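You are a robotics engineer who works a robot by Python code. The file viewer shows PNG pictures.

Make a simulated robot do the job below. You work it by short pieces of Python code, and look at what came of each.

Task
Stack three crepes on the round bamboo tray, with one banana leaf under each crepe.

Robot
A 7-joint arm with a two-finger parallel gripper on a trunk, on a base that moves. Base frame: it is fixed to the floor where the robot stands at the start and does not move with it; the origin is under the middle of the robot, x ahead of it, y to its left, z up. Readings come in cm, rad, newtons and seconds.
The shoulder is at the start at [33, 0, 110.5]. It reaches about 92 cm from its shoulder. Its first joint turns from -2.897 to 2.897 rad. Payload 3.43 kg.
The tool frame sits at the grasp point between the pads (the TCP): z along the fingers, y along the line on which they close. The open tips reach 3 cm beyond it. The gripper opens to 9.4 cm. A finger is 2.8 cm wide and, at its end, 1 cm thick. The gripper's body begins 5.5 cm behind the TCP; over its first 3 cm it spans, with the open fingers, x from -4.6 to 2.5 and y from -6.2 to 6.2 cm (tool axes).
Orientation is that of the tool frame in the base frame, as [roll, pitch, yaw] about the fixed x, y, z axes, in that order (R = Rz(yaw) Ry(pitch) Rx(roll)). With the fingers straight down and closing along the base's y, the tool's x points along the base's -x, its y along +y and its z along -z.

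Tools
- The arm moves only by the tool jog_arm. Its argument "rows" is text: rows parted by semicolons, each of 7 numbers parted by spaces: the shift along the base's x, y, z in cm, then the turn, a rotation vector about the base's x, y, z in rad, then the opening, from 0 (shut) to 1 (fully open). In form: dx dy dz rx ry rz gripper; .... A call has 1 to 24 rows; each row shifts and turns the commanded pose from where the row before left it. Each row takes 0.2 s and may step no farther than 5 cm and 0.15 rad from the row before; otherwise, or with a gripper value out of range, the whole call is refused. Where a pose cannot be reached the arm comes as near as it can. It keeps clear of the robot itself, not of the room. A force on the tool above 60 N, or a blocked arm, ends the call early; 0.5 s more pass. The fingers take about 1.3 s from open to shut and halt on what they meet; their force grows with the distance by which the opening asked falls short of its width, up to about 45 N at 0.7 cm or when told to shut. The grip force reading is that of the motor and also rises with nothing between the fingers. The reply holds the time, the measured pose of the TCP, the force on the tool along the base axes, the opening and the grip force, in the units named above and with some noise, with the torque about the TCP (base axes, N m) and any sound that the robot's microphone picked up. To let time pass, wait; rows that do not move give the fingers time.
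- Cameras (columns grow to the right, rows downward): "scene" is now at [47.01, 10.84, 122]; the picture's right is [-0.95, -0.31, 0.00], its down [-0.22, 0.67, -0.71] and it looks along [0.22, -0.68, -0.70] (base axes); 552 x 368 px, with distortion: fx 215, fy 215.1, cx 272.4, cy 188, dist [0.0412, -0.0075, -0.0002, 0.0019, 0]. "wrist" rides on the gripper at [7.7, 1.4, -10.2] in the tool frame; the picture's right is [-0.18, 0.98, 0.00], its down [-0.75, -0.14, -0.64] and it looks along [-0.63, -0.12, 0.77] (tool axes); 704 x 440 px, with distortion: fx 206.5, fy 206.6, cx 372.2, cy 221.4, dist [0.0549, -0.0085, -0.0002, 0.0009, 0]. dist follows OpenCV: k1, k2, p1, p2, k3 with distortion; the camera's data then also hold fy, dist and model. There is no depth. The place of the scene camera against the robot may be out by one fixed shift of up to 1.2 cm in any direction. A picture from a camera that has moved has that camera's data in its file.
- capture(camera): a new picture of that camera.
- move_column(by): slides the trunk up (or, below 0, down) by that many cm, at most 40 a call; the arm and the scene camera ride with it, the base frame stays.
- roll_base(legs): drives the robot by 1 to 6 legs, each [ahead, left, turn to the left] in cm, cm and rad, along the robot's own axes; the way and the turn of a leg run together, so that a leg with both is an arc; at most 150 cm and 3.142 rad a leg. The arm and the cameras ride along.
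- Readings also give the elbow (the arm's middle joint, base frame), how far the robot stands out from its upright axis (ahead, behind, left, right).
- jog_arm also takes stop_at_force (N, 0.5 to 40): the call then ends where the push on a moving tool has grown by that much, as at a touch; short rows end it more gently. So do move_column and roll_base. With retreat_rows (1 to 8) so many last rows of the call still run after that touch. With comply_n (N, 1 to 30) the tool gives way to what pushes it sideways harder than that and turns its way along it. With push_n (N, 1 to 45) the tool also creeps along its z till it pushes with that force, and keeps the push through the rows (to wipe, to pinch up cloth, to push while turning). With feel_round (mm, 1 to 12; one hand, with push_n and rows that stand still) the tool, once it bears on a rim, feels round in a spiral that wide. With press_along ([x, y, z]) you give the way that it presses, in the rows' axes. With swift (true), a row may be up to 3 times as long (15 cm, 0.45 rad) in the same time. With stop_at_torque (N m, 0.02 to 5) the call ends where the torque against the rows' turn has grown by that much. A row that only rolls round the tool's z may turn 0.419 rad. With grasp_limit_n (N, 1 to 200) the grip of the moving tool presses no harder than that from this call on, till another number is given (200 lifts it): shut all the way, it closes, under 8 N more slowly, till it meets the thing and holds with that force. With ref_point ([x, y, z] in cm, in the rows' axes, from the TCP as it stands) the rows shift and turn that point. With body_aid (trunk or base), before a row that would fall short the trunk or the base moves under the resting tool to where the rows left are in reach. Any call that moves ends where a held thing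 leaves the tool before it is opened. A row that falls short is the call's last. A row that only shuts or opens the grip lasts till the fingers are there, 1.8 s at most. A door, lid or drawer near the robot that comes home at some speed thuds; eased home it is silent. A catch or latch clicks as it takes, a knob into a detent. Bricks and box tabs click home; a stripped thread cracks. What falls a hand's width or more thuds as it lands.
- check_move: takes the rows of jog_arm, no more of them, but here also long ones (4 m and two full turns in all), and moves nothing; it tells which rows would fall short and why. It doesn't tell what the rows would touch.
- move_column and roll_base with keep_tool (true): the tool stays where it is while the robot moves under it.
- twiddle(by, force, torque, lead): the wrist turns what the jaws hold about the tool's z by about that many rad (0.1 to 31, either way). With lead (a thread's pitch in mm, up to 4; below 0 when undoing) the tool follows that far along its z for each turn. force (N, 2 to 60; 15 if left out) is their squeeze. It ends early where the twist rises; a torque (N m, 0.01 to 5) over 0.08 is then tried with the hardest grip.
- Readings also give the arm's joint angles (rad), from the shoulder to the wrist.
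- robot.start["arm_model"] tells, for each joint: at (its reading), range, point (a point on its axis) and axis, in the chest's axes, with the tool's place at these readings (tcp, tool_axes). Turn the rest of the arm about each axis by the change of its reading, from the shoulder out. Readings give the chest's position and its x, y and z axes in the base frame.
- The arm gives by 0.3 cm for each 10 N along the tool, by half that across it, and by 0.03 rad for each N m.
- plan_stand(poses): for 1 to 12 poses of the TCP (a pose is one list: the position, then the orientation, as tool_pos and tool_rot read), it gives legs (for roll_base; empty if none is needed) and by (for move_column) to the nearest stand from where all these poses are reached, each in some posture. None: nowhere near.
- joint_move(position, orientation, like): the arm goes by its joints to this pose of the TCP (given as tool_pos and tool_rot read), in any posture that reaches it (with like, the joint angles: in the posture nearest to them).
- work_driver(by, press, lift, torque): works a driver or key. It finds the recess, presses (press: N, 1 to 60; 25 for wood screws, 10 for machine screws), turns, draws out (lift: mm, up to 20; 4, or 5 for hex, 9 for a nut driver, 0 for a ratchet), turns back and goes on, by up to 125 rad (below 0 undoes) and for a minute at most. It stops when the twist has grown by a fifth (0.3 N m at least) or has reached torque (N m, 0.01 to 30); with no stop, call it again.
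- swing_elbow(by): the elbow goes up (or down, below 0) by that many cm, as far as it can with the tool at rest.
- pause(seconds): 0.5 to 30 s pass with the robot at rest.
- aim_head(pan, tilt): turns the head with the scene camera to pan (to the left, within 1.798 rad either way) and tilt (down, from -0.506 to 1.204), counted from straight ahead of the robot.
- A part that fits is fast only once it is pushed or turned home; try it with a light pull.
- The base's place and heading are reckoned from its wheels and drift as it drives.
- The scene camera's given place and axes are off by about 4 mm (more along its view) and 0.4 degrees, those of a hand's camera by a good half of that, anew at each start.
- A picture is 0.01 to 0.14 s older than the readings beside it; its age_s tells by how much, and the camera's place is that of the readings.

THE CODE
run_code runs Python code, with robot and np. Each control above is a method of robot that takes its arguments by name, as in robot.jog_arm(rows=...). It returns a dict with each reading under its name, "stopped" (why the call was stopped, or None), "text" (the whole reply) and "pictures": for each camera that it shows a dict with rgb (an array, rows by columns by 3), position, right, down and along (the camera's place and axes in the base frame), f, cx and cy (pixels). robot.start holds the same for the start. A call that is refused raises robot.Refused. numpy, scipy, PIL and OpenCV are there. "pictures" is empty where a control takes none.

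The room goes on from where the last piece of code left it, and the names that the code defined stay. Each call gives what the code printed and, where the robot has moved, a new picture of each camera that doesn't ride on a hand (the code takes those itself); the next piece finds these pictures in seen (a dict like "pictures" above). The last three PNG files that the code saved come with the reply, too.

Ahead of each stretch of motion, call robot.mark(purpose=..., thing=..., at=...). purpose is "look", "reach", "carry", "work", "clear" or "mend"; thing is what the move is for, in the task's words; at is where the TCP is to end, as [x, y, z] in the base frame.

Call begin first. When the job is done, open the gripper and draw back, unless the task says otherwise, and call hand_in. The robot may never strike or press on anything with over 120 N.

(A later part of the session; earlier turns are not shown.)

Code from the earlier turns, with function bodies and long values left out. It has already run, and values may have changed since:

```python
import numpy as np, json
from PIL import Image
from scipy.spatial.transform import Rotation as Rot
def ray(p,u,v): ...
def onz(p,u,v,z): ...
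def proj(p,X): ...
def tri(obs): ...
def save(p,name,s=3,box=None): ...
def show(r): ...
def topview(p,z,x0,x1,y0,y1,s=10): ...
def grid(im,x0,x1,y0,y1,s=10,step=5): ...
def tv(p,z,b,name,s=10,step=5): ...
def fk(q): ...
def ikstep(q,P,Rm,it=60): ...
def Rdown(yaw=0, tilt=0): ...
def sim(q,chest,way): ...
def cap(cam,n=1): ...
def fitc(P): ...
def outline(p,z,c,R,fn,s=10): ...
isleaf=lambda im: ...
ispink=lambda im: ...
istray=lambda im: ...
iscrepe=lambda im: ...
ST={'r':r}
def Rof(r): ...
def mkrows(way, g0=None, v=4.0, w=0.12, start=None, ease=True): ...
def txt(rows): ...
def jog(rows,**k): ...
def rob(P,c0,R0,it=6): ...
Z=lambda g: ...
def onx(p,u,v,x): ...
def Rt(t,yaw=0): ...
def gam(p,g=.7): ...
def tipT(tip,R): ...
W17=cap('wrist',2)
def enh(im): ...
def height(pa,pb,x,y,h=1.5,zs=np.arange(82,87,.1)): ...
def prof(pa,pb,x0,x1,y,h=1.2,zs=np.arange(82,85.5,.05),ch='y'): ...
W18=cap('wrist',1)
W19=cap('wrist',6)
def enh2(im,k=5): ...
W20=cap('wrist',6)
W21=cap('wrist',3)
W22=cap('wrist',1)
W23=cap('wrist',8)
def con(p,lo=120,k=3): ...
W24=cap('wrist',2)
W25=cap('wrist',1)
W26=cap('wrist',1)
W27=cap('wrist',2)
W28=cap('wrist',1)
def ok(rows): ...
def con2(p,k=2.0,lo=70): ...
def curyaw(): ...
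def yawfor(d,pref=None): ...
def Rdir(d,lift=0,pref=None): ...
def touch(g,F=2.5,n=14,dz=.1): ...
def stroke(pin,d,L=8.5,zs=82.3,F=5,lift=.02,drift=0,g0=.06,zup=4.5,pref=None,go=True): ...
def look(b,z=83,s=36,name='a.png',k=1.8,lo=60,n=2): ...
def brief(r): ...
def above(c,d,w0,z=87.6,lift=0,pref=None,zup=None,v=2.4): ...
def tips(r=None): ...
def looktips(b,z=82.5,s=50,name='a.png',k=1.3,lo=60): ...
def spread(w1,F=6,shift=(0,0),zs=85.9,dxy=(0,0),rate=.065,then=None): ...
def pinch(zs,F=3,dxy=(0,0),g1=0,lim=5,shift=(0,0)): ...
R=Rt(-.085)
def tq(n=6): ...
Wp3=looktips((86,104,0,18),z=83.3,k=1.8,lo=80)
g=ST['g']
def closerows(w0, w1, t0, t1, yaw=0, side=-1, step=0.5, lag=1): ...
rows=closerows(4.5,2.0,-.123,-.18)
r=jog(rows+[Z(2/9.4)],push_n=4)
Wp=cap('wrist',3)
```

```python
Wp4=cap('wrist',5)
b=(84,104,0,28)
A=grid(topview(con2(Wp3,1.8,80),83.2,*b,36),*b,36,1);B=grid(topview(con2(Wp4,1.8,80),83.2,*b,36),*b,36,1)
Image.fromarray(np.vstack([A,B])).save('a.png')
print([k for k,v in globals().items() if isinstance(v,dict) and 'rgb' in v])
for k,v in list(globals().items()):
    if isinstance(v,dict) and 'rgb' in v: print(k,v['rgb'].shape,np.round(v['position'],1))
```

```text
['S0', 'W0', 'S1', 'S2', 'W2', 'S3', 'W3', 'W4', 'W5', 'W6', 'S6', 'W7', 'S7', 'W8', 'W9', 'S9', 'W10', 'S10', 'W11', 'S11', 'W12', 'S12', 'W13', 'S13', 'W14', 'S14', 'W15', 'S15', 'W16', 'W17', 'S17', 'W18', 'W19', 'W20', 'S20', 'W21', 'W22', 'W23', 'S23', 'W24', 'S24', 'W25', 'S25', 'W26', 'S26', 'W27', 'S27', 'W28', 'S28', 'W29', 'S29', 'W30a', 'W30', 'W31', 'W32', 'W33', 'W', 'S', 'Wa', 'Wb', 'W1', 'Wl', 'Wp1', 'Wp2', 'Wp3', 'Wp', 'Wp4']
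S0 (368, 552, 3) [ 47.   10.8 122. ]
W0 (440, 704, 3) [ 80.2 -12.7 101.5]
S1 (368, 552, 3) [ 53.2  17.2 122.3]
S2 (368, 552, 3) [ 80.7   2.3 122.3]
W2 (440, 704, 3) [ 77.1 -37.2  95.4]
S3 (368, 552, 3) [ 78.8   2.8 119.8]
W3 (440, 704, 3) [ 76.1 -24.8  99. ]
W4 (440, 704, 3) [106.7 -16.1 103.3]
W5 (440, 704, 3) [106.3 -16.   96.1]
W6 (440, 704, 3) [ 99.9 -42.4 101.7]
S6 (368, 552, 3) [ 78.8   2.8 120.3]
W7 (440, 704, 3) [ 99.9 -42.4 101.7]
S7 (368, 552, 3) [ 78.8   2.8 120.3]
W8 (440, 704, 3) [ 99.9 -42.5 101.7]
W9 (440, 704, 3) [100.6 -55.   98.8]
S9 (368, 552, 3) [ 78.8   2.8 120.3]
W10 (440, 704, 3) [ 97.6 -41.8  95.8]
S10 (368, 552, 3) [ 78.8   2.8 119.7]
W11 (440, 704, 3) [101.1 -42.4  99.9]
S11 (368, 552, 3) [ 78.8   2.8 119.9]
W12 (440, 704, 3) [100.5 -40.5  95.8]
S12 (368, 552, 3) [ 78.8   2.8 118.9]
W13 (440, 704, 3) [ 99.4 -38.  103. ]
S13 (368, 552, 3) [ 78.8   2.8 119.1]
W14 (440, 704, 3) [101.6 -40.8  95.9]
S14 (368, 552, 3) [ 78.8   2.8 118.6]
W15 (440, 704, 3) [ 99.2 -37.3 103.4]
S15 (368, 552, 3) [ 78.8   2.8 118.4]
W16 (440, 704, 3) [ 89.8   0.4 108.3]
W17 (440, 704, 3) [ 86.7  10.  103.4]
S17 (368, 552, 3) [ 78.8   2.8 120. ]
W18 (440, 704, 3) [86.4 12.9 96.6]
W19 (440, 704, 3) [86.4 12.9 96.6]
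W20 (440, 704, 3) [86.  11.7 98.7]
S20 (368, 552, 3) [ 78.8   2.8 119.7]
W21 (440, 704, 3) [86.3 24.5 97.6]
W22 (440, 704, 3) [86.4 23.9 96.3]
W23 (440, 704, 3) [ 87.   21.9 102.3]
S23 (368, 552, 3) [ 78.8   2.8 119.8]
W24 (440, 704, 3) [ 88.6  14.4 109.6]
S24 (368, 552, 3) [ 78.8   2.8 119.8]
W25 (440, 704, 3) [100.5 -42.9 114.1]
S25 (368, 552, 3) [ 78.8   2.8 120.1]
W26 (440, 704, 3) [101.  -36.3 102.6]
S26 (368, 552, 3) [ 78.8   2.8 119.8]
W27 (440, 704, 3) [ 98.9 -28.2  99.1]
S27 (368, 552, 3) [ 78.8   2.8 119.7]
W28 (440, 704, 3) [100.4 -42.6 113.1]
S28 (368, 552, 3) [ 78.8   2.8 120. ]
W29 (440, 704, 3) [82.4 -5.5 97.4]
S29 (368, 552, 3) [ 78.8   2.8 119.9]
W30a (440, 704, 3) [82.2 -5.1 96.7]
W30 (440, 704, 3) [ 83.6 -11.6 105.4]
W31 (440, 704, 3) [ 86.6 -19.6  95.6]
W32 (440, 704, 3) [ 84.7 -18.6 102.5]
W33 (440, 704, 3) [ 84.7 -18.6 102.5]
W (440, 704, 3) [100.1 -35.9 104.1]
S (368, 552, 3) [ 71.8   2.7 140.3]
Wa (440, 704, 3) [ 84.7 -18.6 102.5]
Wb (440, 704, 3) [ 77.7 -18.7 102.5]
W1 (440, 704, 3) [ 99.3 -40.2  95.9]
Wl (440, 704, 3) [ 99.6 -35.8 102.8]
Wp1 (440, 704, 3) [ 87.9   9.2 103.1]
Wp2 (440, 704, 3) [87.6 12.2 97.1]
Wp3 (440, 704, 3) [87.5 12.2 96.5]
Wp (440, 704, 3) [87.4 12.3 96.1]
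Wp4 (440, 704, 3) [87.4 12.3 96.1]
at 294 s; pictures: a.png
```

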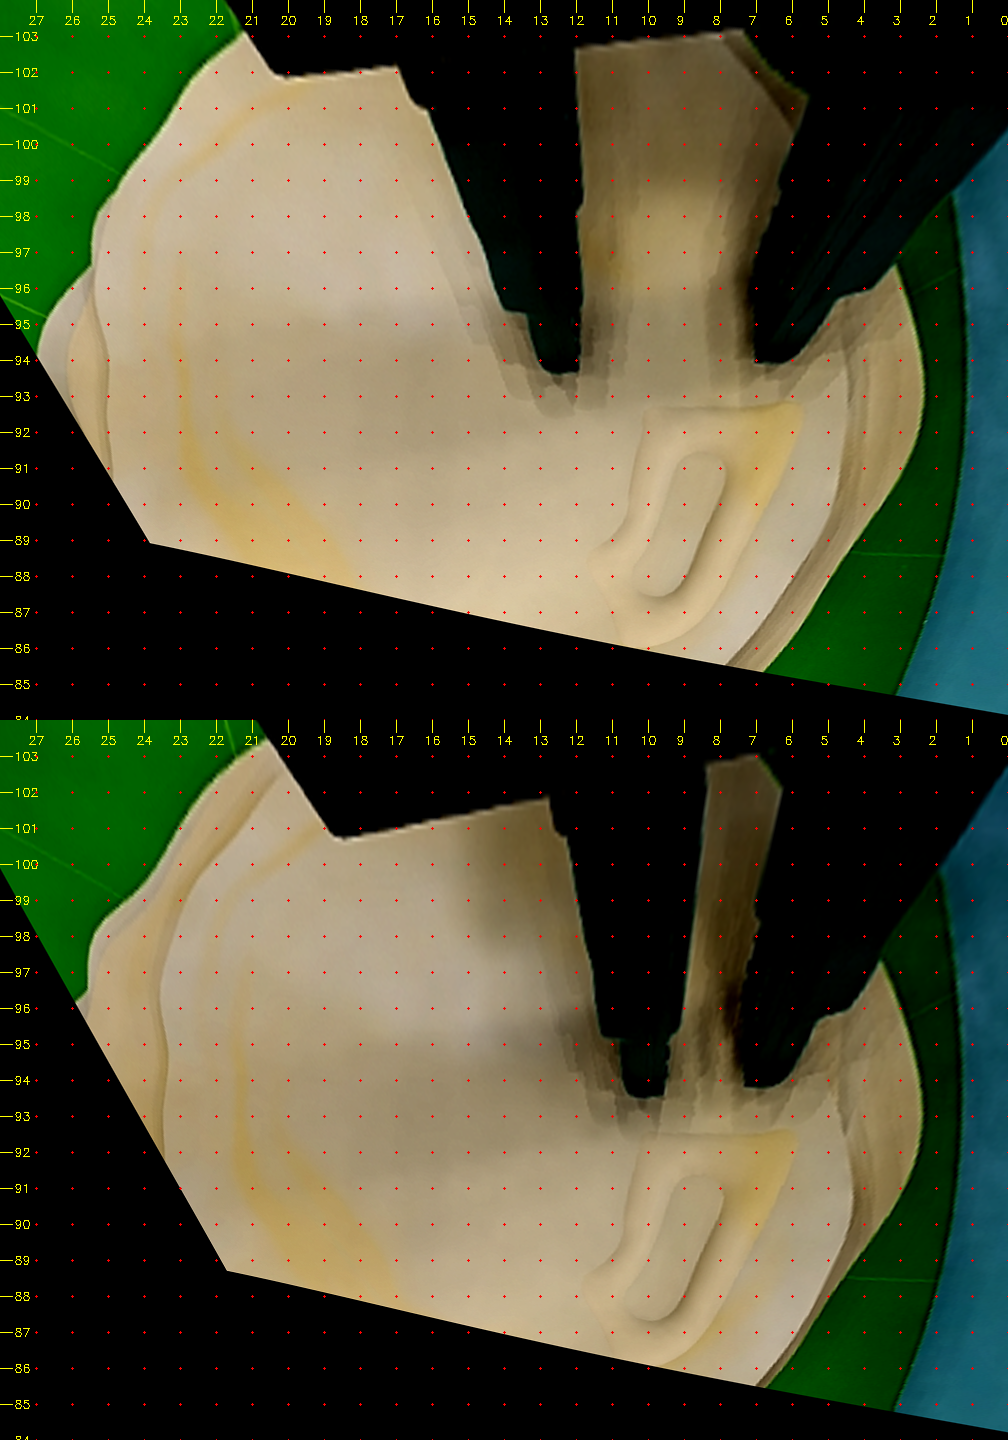

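```python
save(con2(Wp4,1.3,40),'a.png',8,(300,110,430,240))
def tile(L,box,s,name,k=1.3,lo=40,nc=2):
    ims=[np.array(Image.fromarray(con2(p,k,lo)['rgb']).crop(box).resize((int((box[2]-box[0])*s),int((box[3]-box[1])*s)),Image.LANCZOS)) for p in L]
    while len(ims)%nc: ims.append(ims[0]*0)
    Image.fromarray(np.vstack([np.hstack(ims[i:i+nc]) for i in range(0,len(ims),nc)])).save(name)
tile([W17,W18,W19,W20,W21,W22],(180,0,620,290),1.6,'b.png')
tile([W23,W24,W25,W26,W27,W28],(150,0,590,290),1.6,'c.png')
```

```text
at 294 s; pictures: a.png, b.png, c.png
```

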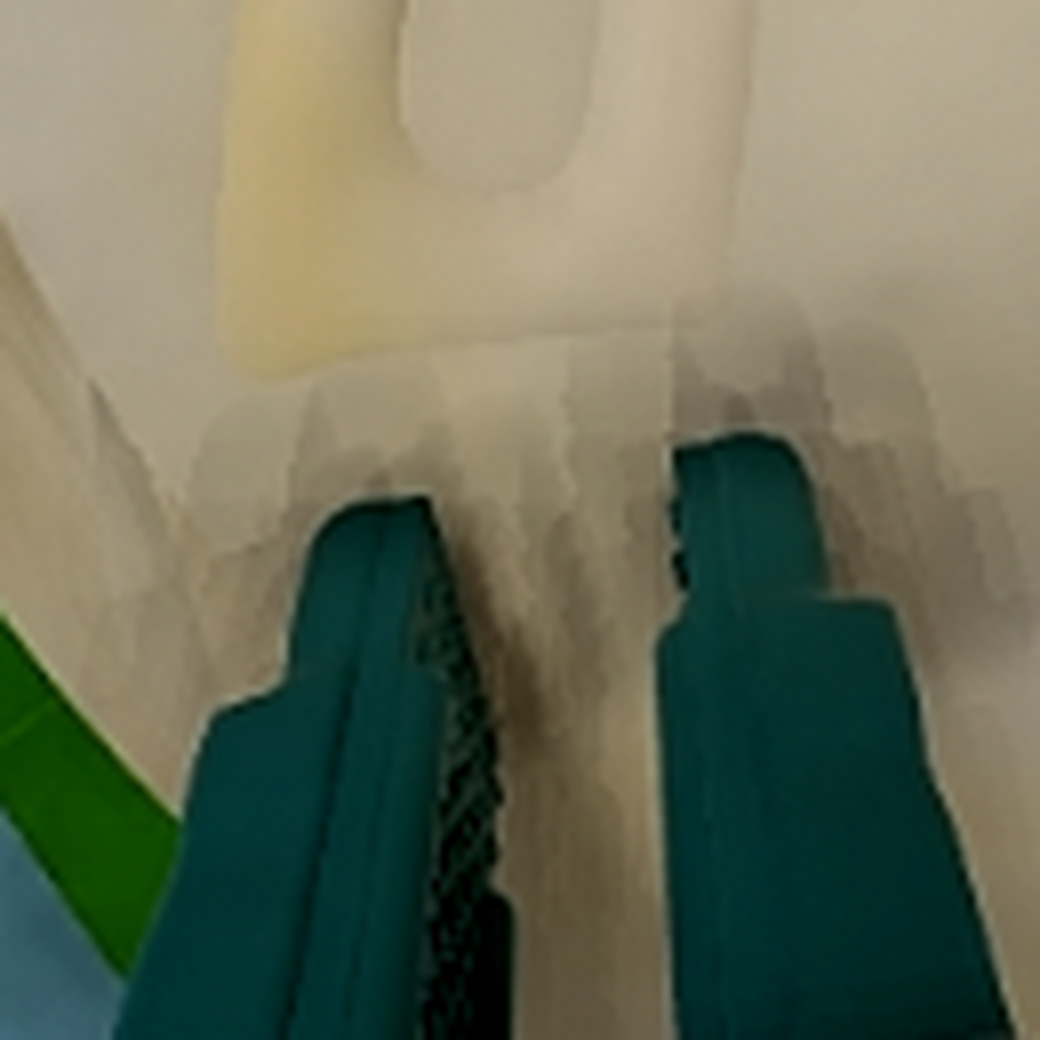

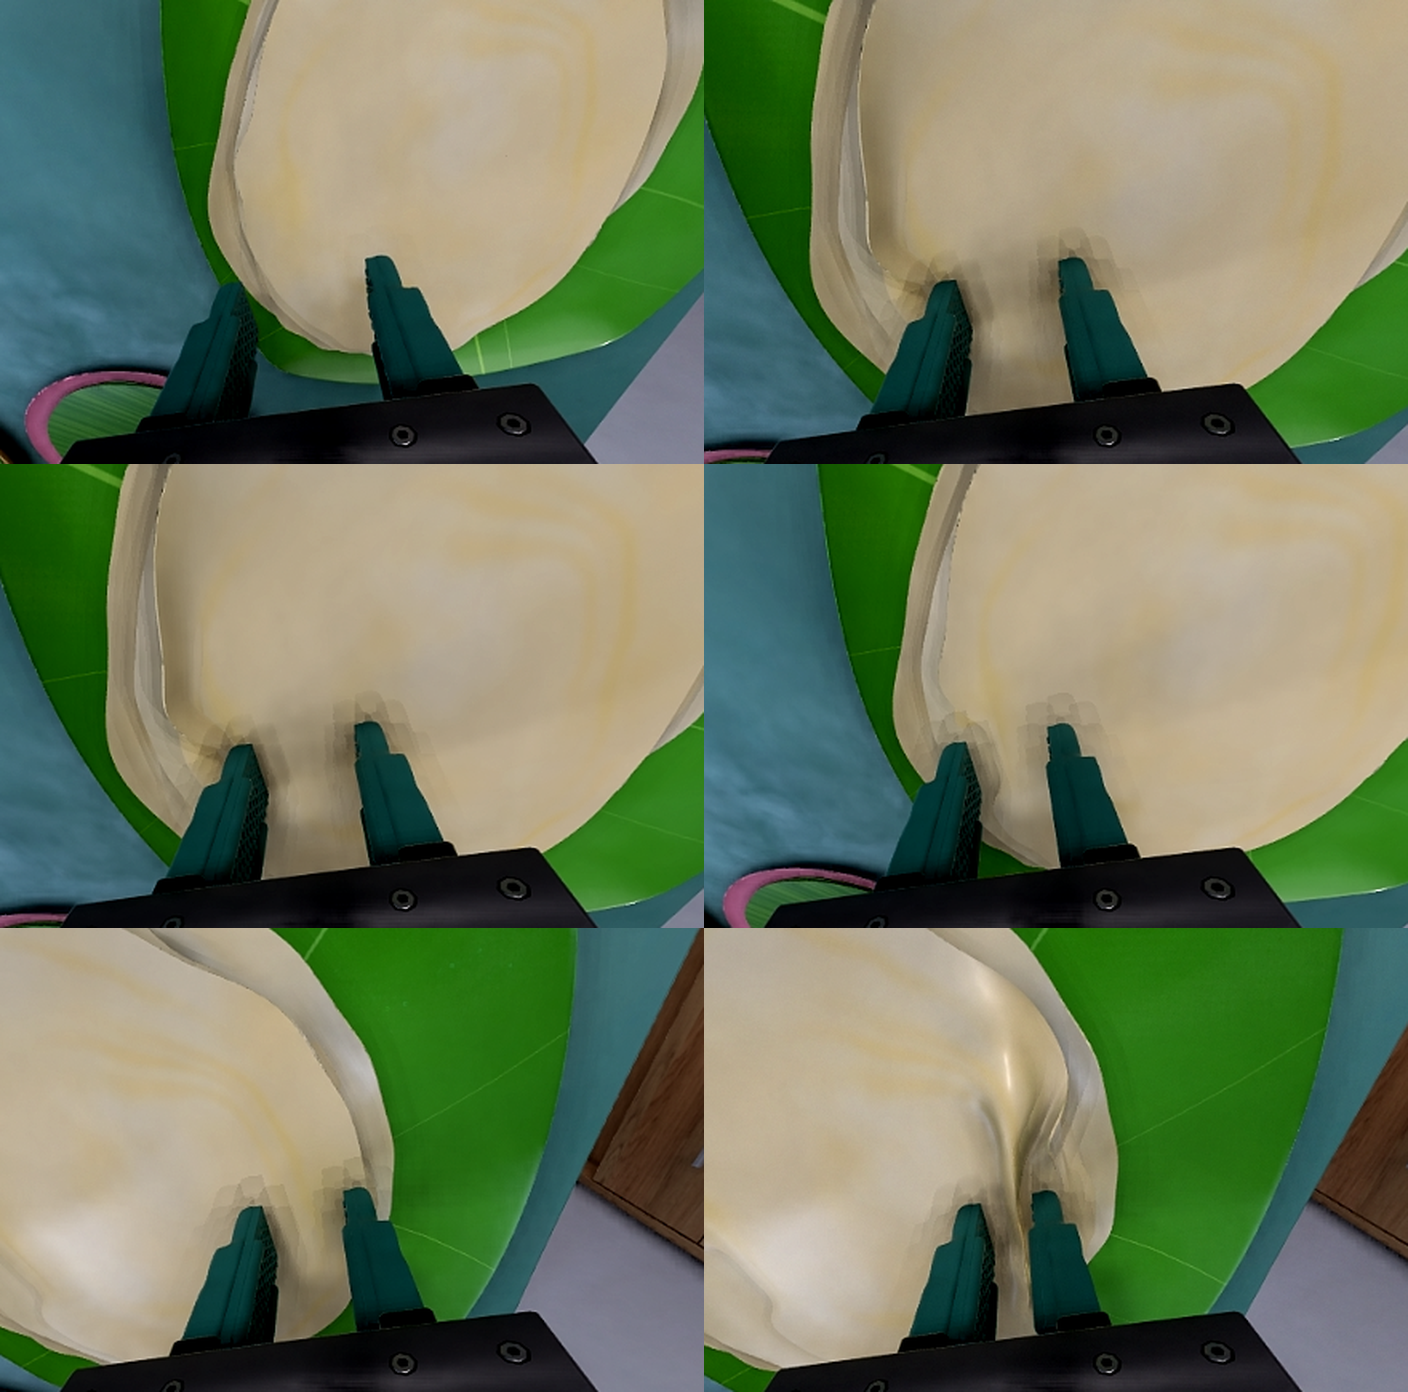

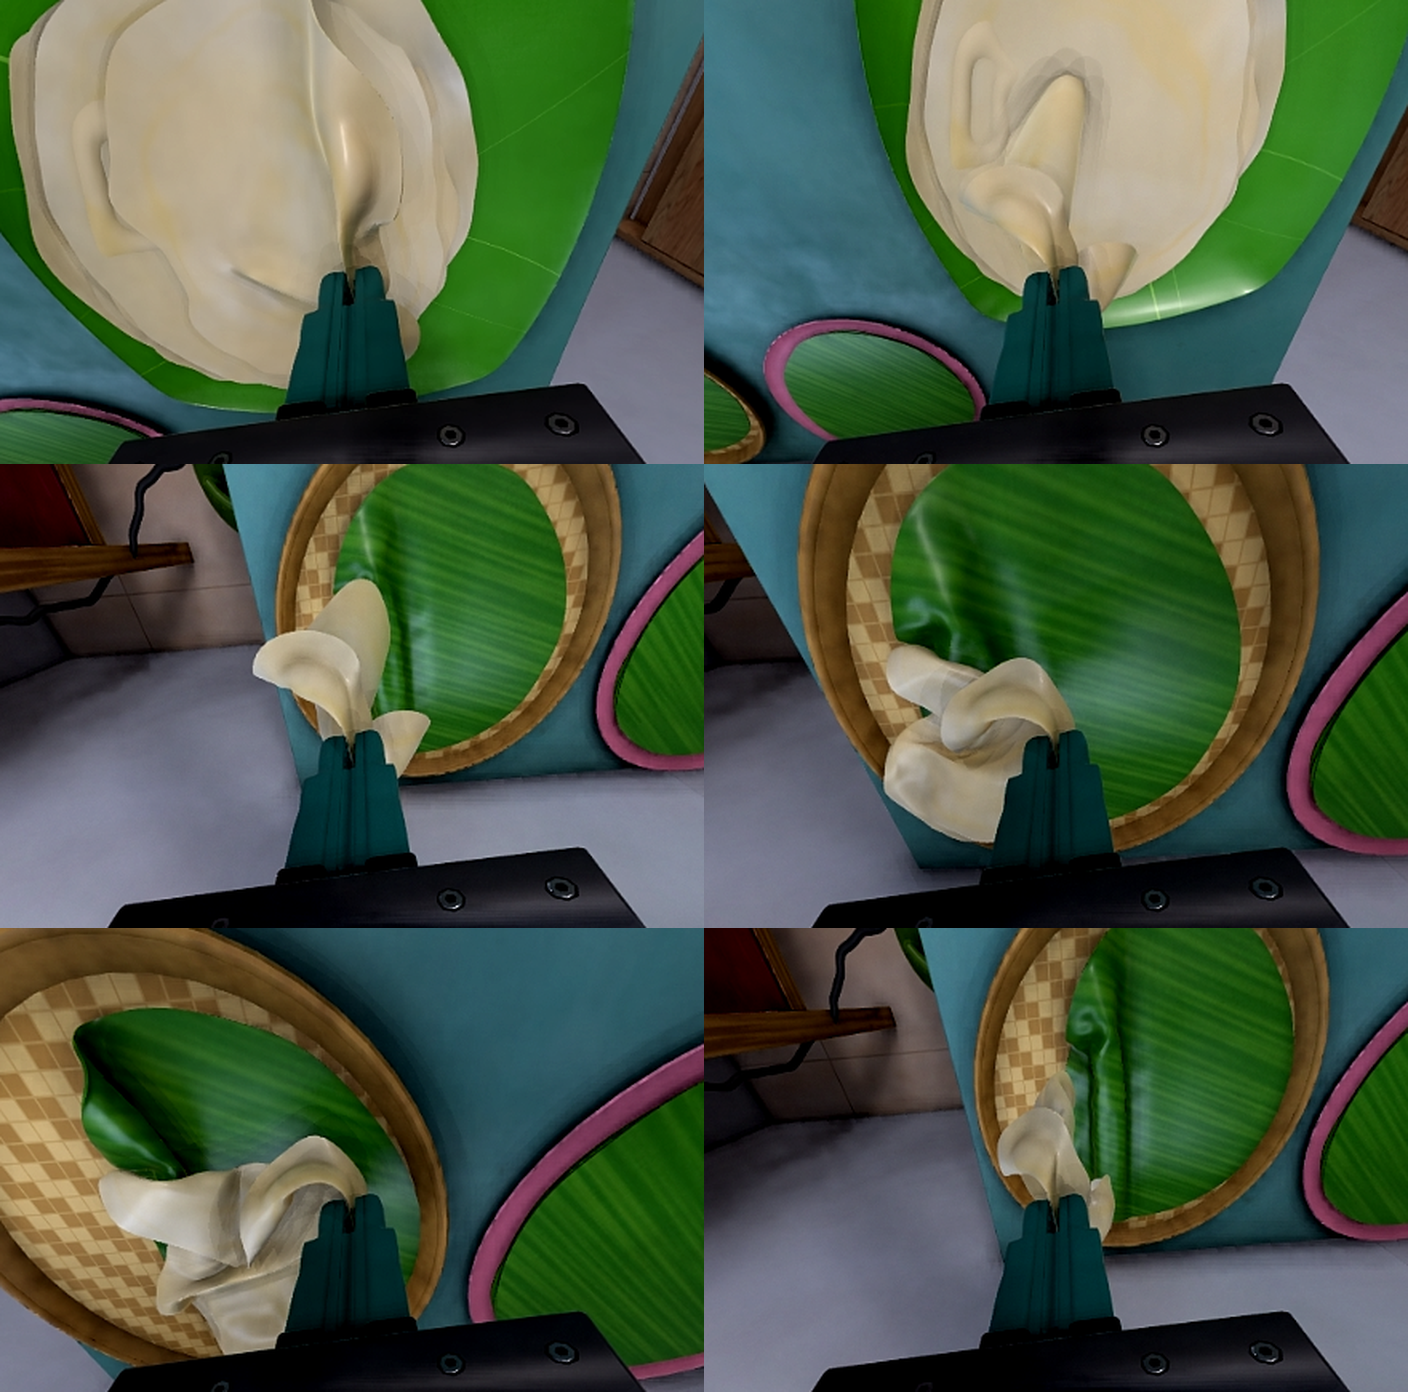

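```python
robot.mark(purpose='mend',thing='top crepe on the green plate',at=[95.2,8.1,86.7])
rows=[Z(2/9.4)]*2+closerows(2.0,3.6,-.18,-.21,side=1,step=.4)
r=jog(rows+[Z(3.6/9.4)],push_n=4)
robot.mark(purpose='reach',thing='top crepe on the green plate',at=[94.5,18.5,86])
p=r['tool_pos'];g=5/9.4
rows=mkrows([((p[0],p[1]+.4,p[2]+1.8),None,None),((94.8,14,90),Rt(-.05),g),((94.5,18.3,88.6),Rt(0),g)],v=2.6)
if ok(rows): jog(rows)
Wp5=looktips((82,106,0,28),z=83.2,s=36,k=1.8,lo=80);save(con2(Wp5,1.5,60),'b.png',3,(160,20,560,300))
```

```text
t 296.5 [95.1, 8.22, 86.41] [-2.935, -0.005, -3.14] F [0.1, 1.4, 3.6] T [0.03, -0.01] op 3.59 gf 0.0 elb z 111.54 
t 298.0 [94.86, 18.24, 88.71] [-3.137, 0.008, -3.141] F [0.7, -0.2, -1.3] T [-0.01, 0.0] op 5.02 gf 0.1 elb z 111.39
at 298 s; pictures: scene, a.png, b.png
```

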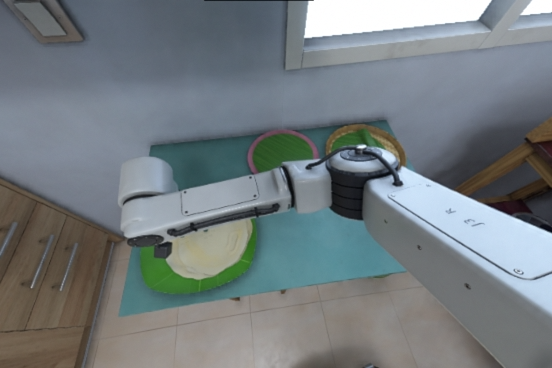

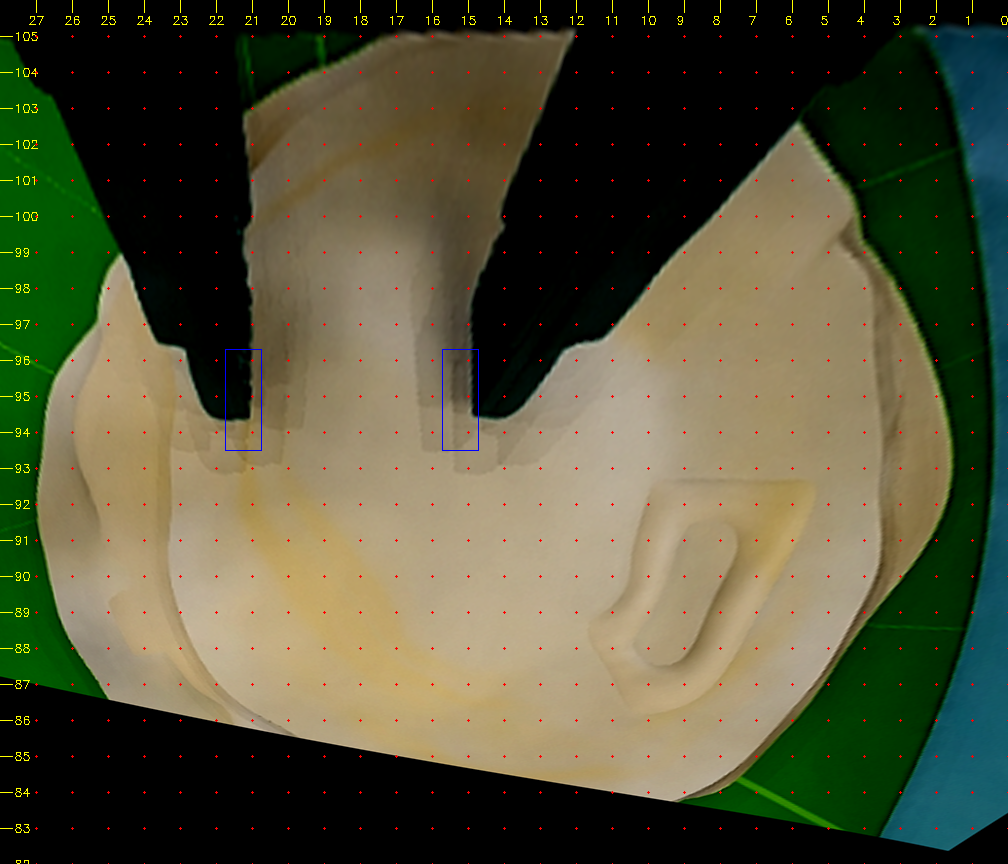

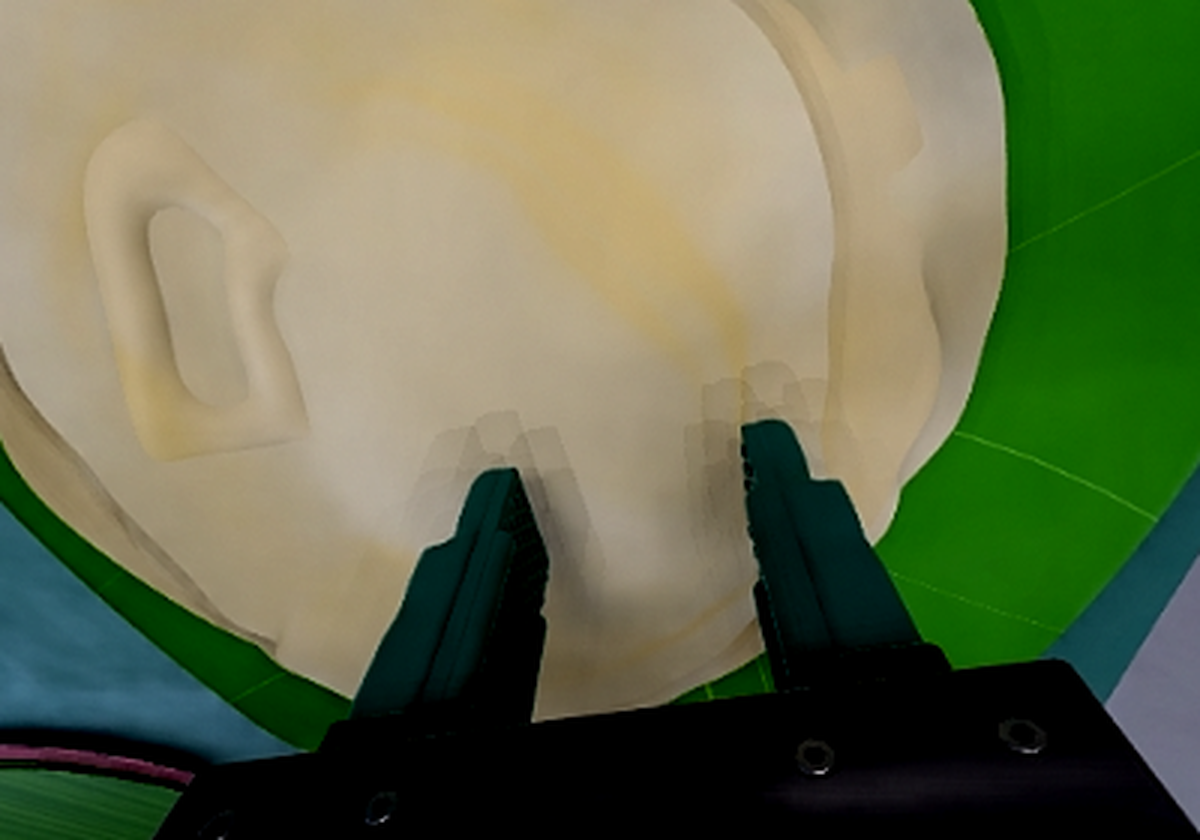

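```python
robot.mark(purpose='work',thing='slide the top crepe off the plate slope',at=[94.5,22.3,86])
g=ST['g'];R=Rt(-.03)
jog(mkrows([(tipT((94.4,17.2,83.6),R),R,g)],v=1.5))
touch(g,F=2)
rows=[Z(g)]+[np.r_[0,5*w,0,0,0,0,g] for w in np.array([.5,1,1,1,1,1,.5])/6]
r=jog(rows,push_n=3)
Wp6=looktips((82,106,2,30),z=83.2,s=36,k=1.8,lo=80);save(con2(Wp6,1.5,60),'b.png',2.4,(60,10,560,300))
```

```text
t 299.1 [94.33, 17.29, 86.43] [-3.115, 0.002, -3.142] F [1.1, -0.3, -0.8] T [0.02, -0.03] op 5.02 gf 0.0 elb z 110.25 
t 300.8 [94.12, 17.28, 86.06] [-3.117, 0.002, -3.141] F [-0.2, -0.3, 0.5] T [0.04, 0.0] op 5.02 gf 0.0 elb z 110.15 STOP stopped in row 6: the force on the tool changed by
t 302.8 [94.2, 22.27, 86.09] [-3.111, -0.004, 3.14] F [0.4, -2.6, 4.8] T [0.09, 0.01] op 4.97 gf 0.1 elb z 110.89
at 303 s; pictures: scene, a.png, b.png
```

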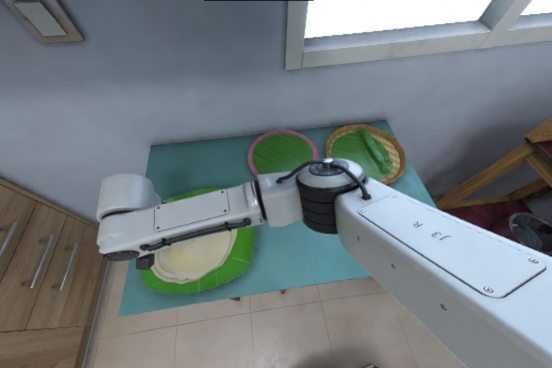

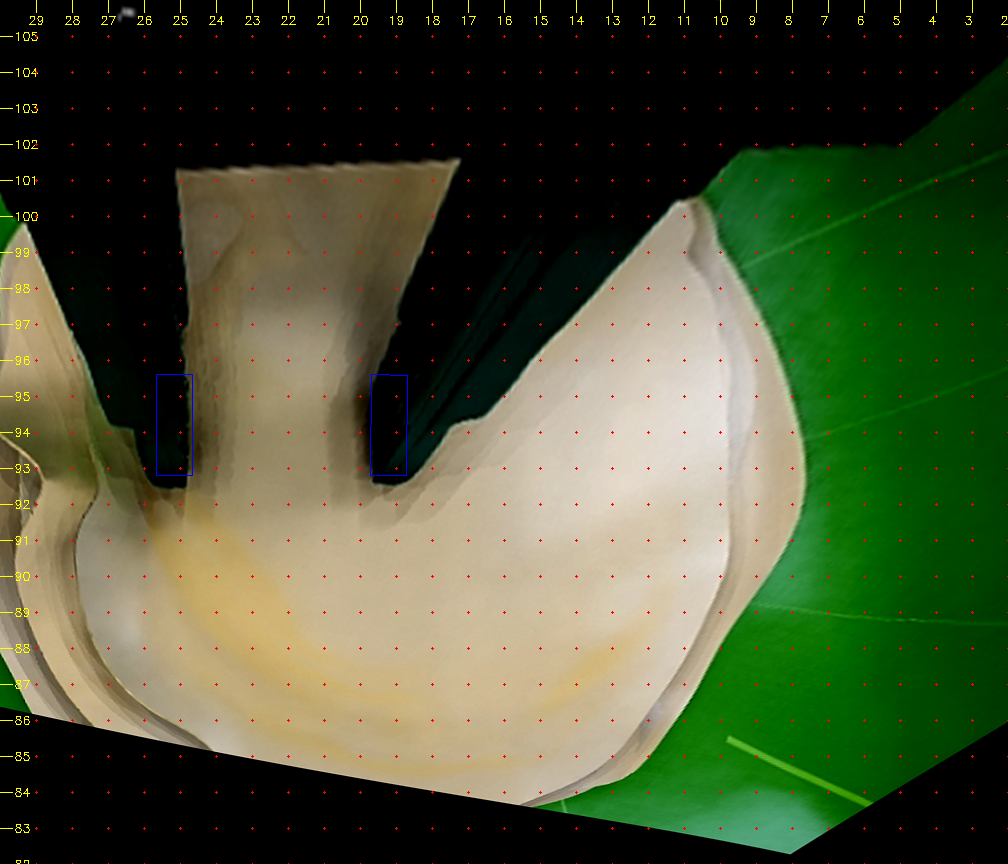

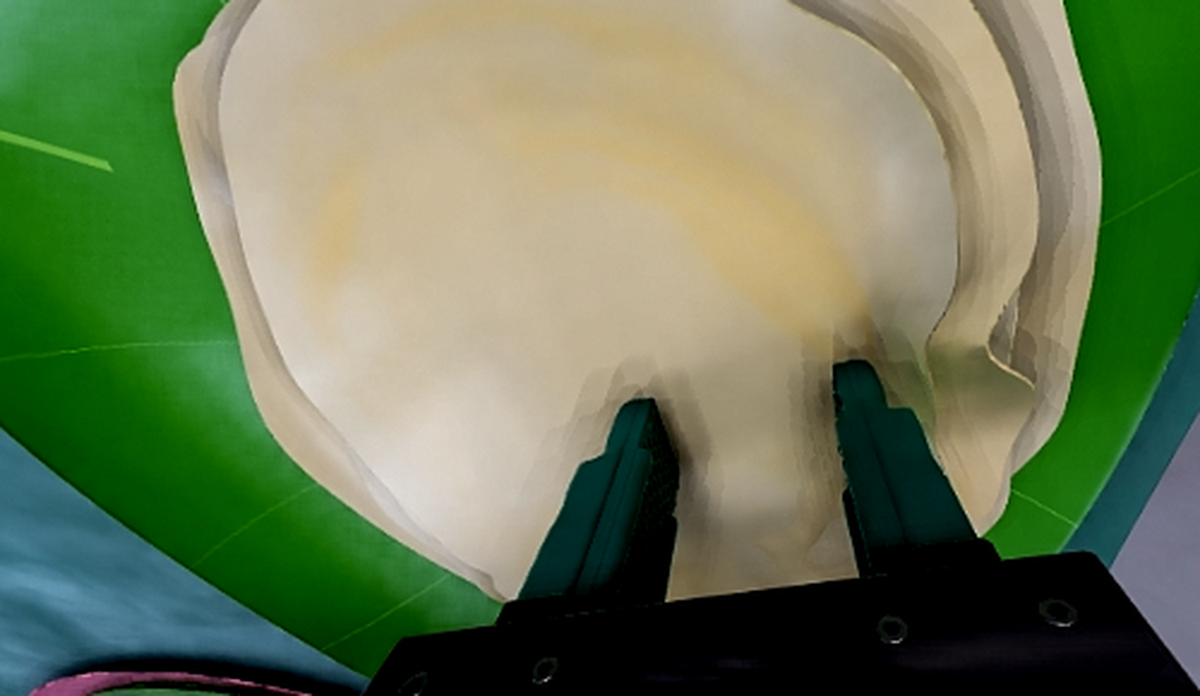

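```python
robot.mark(purpose='reach',thing='top crepe on the green plate',at=[94,13.6,86])
p=ST['r']['tool_pos'];g=4.8/9.4
rows=mkrows([((p[0],p[1]-.3,p[2]+1.5),None,None),((94,16,88.2),Rt(0),g),((93.8,13.7,87.2),Rt(-.01),g)],v=2.4)
if ok(rows): jog(rows)
Wp7=looktips((82,106,2,30),z=83.1,s=36,k=1.8,lo=80)
```

```text
t 304.7 [93.74, 13.74, 87.12] [-3.138, -0.002, 3.141] F [-0.2, 0.4, 0.7] T [0.0, 0.0] op 4.78 gf 0.1 elb z 109.28
at 305 s; pictures: scene, a.png
```

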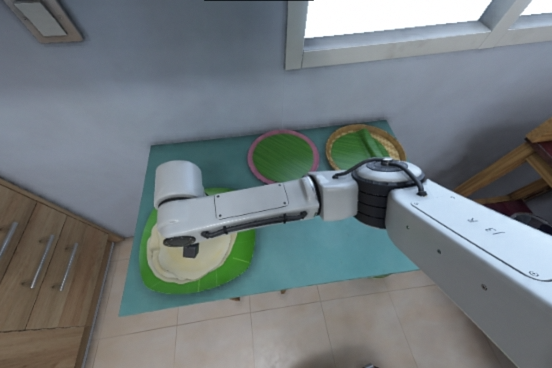

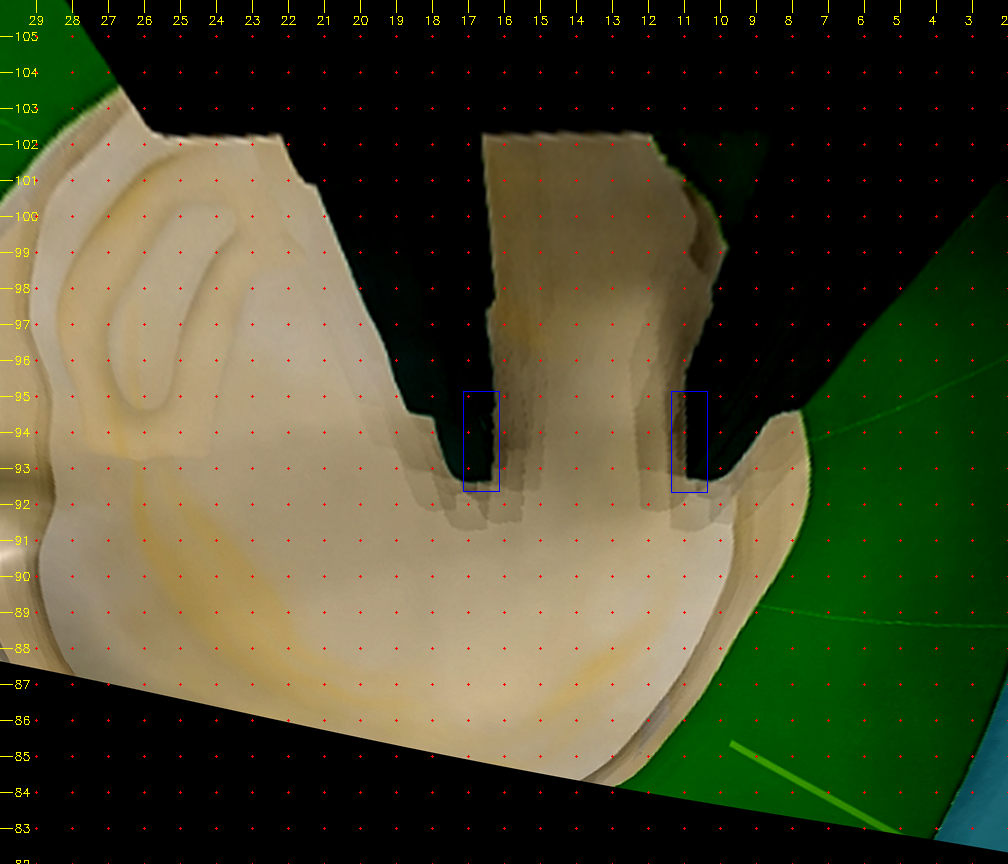

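```python
robot.mark(purpose='work',thing='pinch up the top crepe',at=[93.8,13.7,86])
g=ST['g'];p=ST['r']['tool_pos']
jog([np.r_[0,0,-(p[2]-86.5),0,0,0,g]])
touch(g,F=2)
r=jog([Z(g)]*4,push_n=3.5)
```

```text
t 305.4 [93.79, 13.86, 86.45] [-3.137, -0.002, 3.141] F [0.2, -0.3, -0.3] T [0.01, 0.02] op 4.78 gf 0.1 elb z 109.32 
t 307.2 [93.68, 13.83, 86.06] [-3.138, -0.002, 3.141] F [-0.1, 0.8, 2.1] T [0.06, 0.02] op 4.78 gf 0.4 elb z 109.18 STOP stopped in row 6: the force on the tool changed by
t 308.1 [93.66, 13.86, 86.04] [-3.138, -0.002, 3.141] F [0.2, -0.6, 3.5] T [0.01, 0.01] op 4.78 gf 0.3 elb z 108.67 
   > mean force: [-0.01, 0.38, 2.55]
at 308 s; pictures: scene
```

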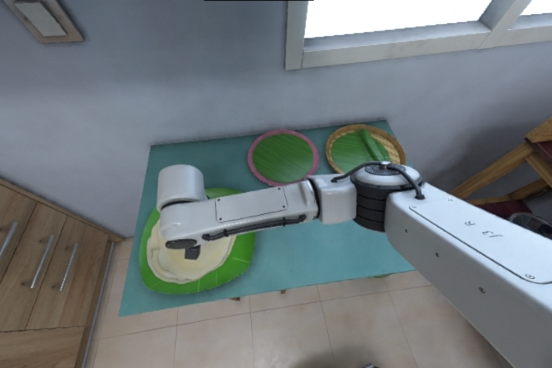

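```python
gs=np.linspace(4.8,2.6,5)[1:]/9.4
r=jog([Z(x) for x in gs],push_n=3.5)
Wp8=cap('wrist',3);save(con2(Wp8,1.4,50),'a.png',3,(200,20,600,300))
```

```text
t 310.3 [93.75, 13.8, 85.96] [-3.133, -0.004, 3.14] F [0.0, 0.6, 2.5] T [0.04, 0.0] op 2.46 gf 0.3 elb z 109.17 
   > mean force: [-0.25, 0.5, 3.29]
at 310 s; pictures: scene, a.png
```

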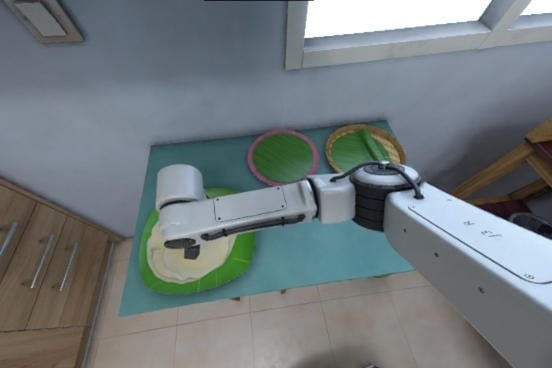

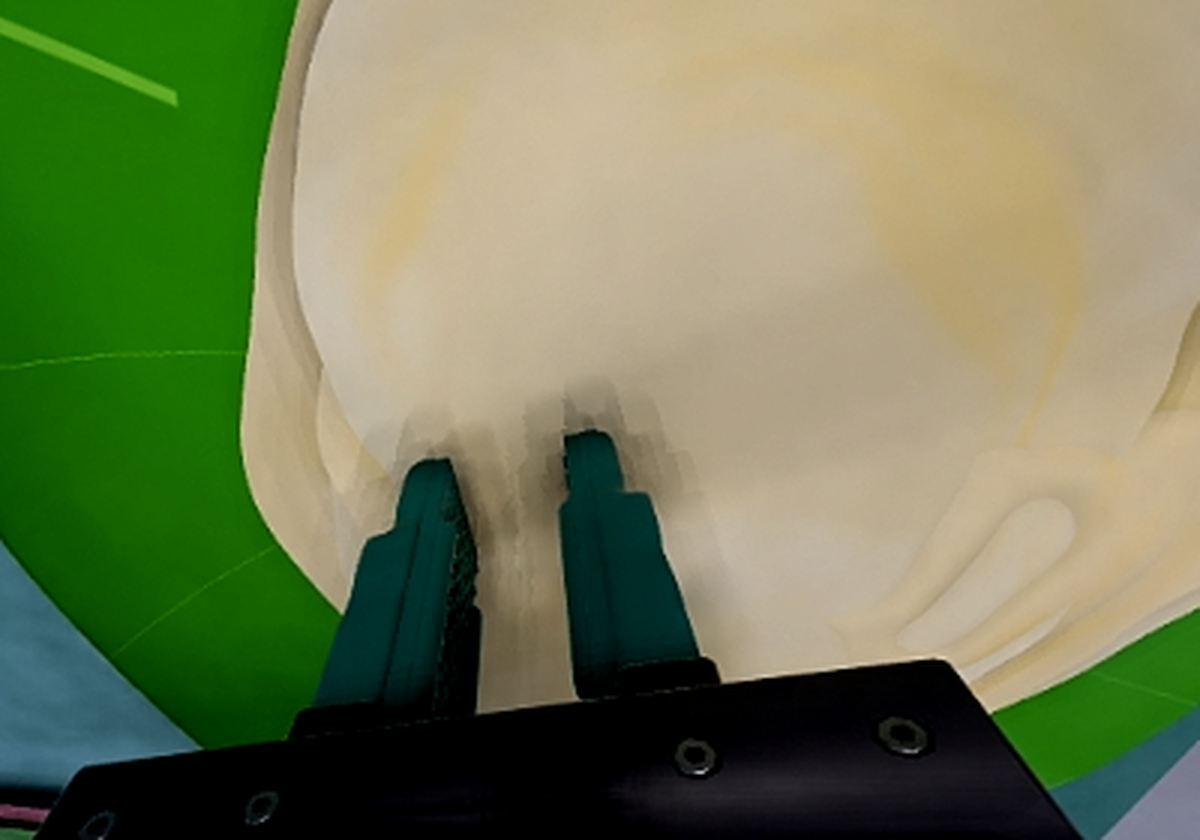

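```python
b=(84,102,4,32)
A=grid(topview(con2(Wp7,1.8,80),83.1,*b,36),*b,36,1);B=grid(topview(con2(Wp8,1.8,80),83.1,*b,36),*b,36,1)
Image.fromarray(np.vstack([A,B])).save('a.png')
b=(84,102,8,32)
A=grid(topview(con2(W21,1.8,80),83.1,*b,36),*b,36,1);B=grid(topview(con2(W22,1.8,80),83.1,*b,36),*b,36,1)
Image.fromarray(np.vstack([A,B])).save('b.png')
```

```text
at 310 s; pictures: a.png, b.png
```

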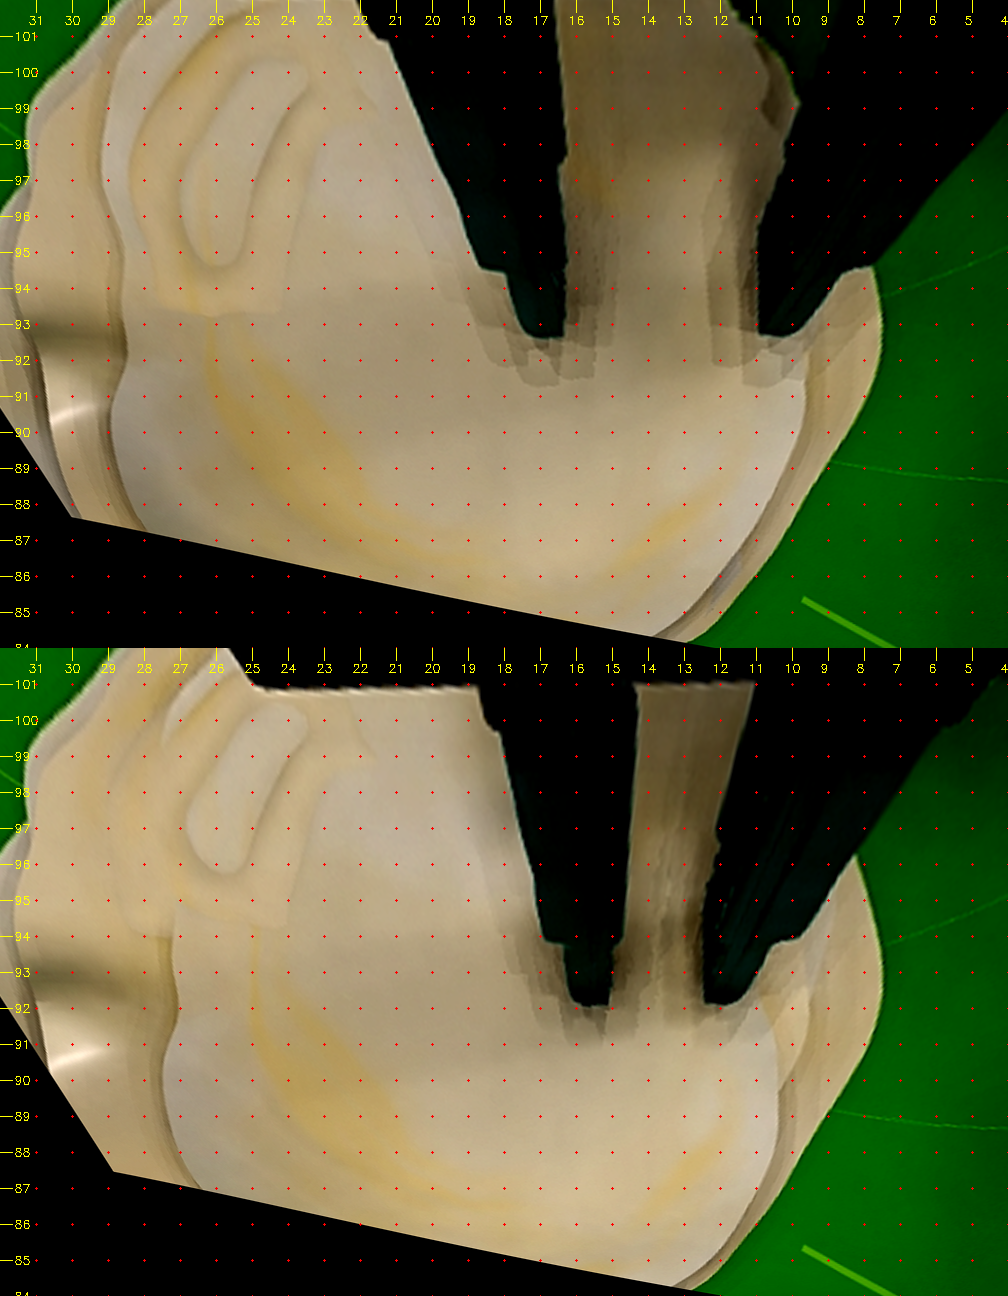

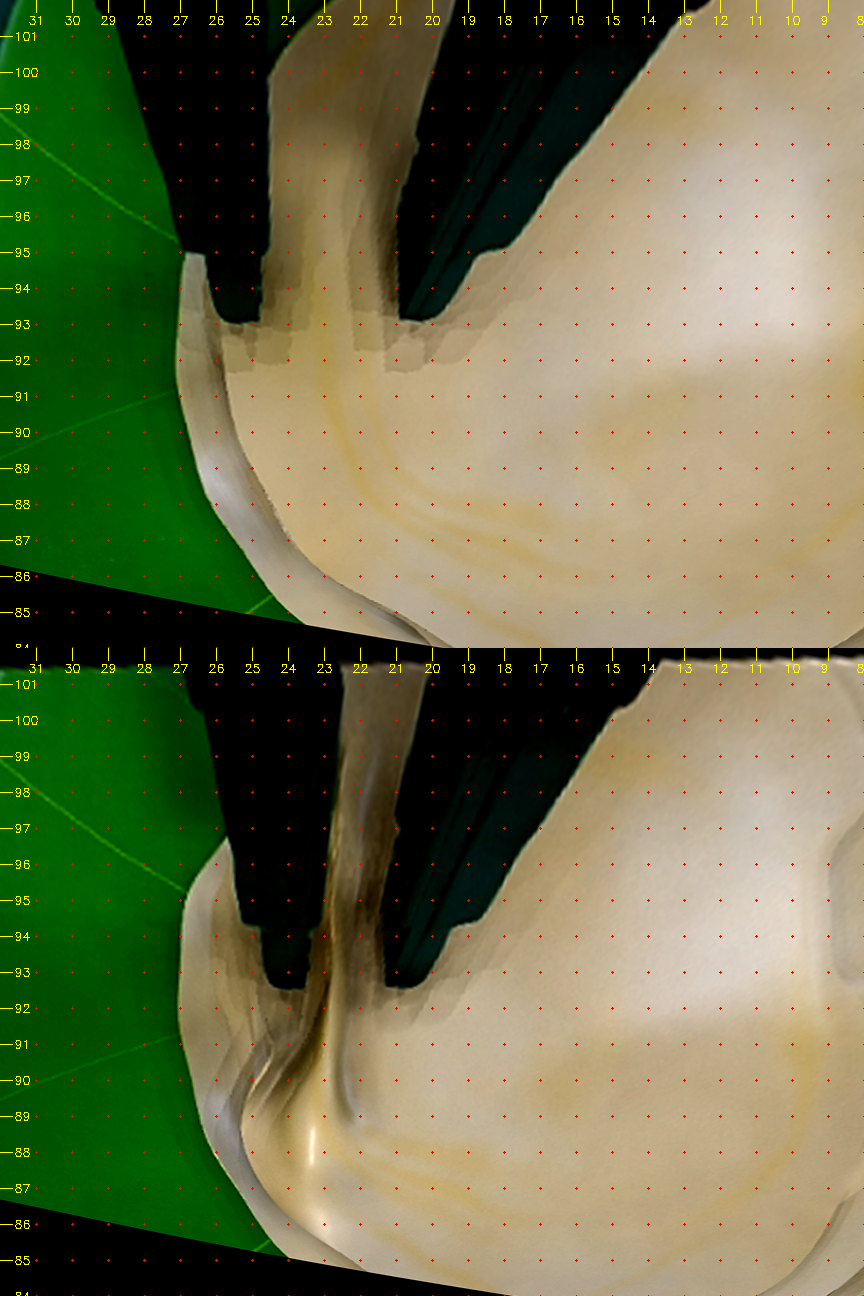

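```python
r=jog([Z(2.46/9.4)]*2+[Z(1.9/9.4),Z(1.3/9.4)],push_n=6)
Wp9=cap('wrist',3);save(con2(Wp9,1.4,50),'a.png',5,(270,70,490,250))
```

```text
t 311.9 [93.75, 13.8, 85.93] [-3.137, -0.001, -3.141] F [-0.7, 1.3, 6.5] T [0.04, 0.03] op 1.24 gf 0.7 elb z 108.71 
   > mean force: [-0.11, 0.23, 5.75]
at 312 s; pictures: scene, a.png
```

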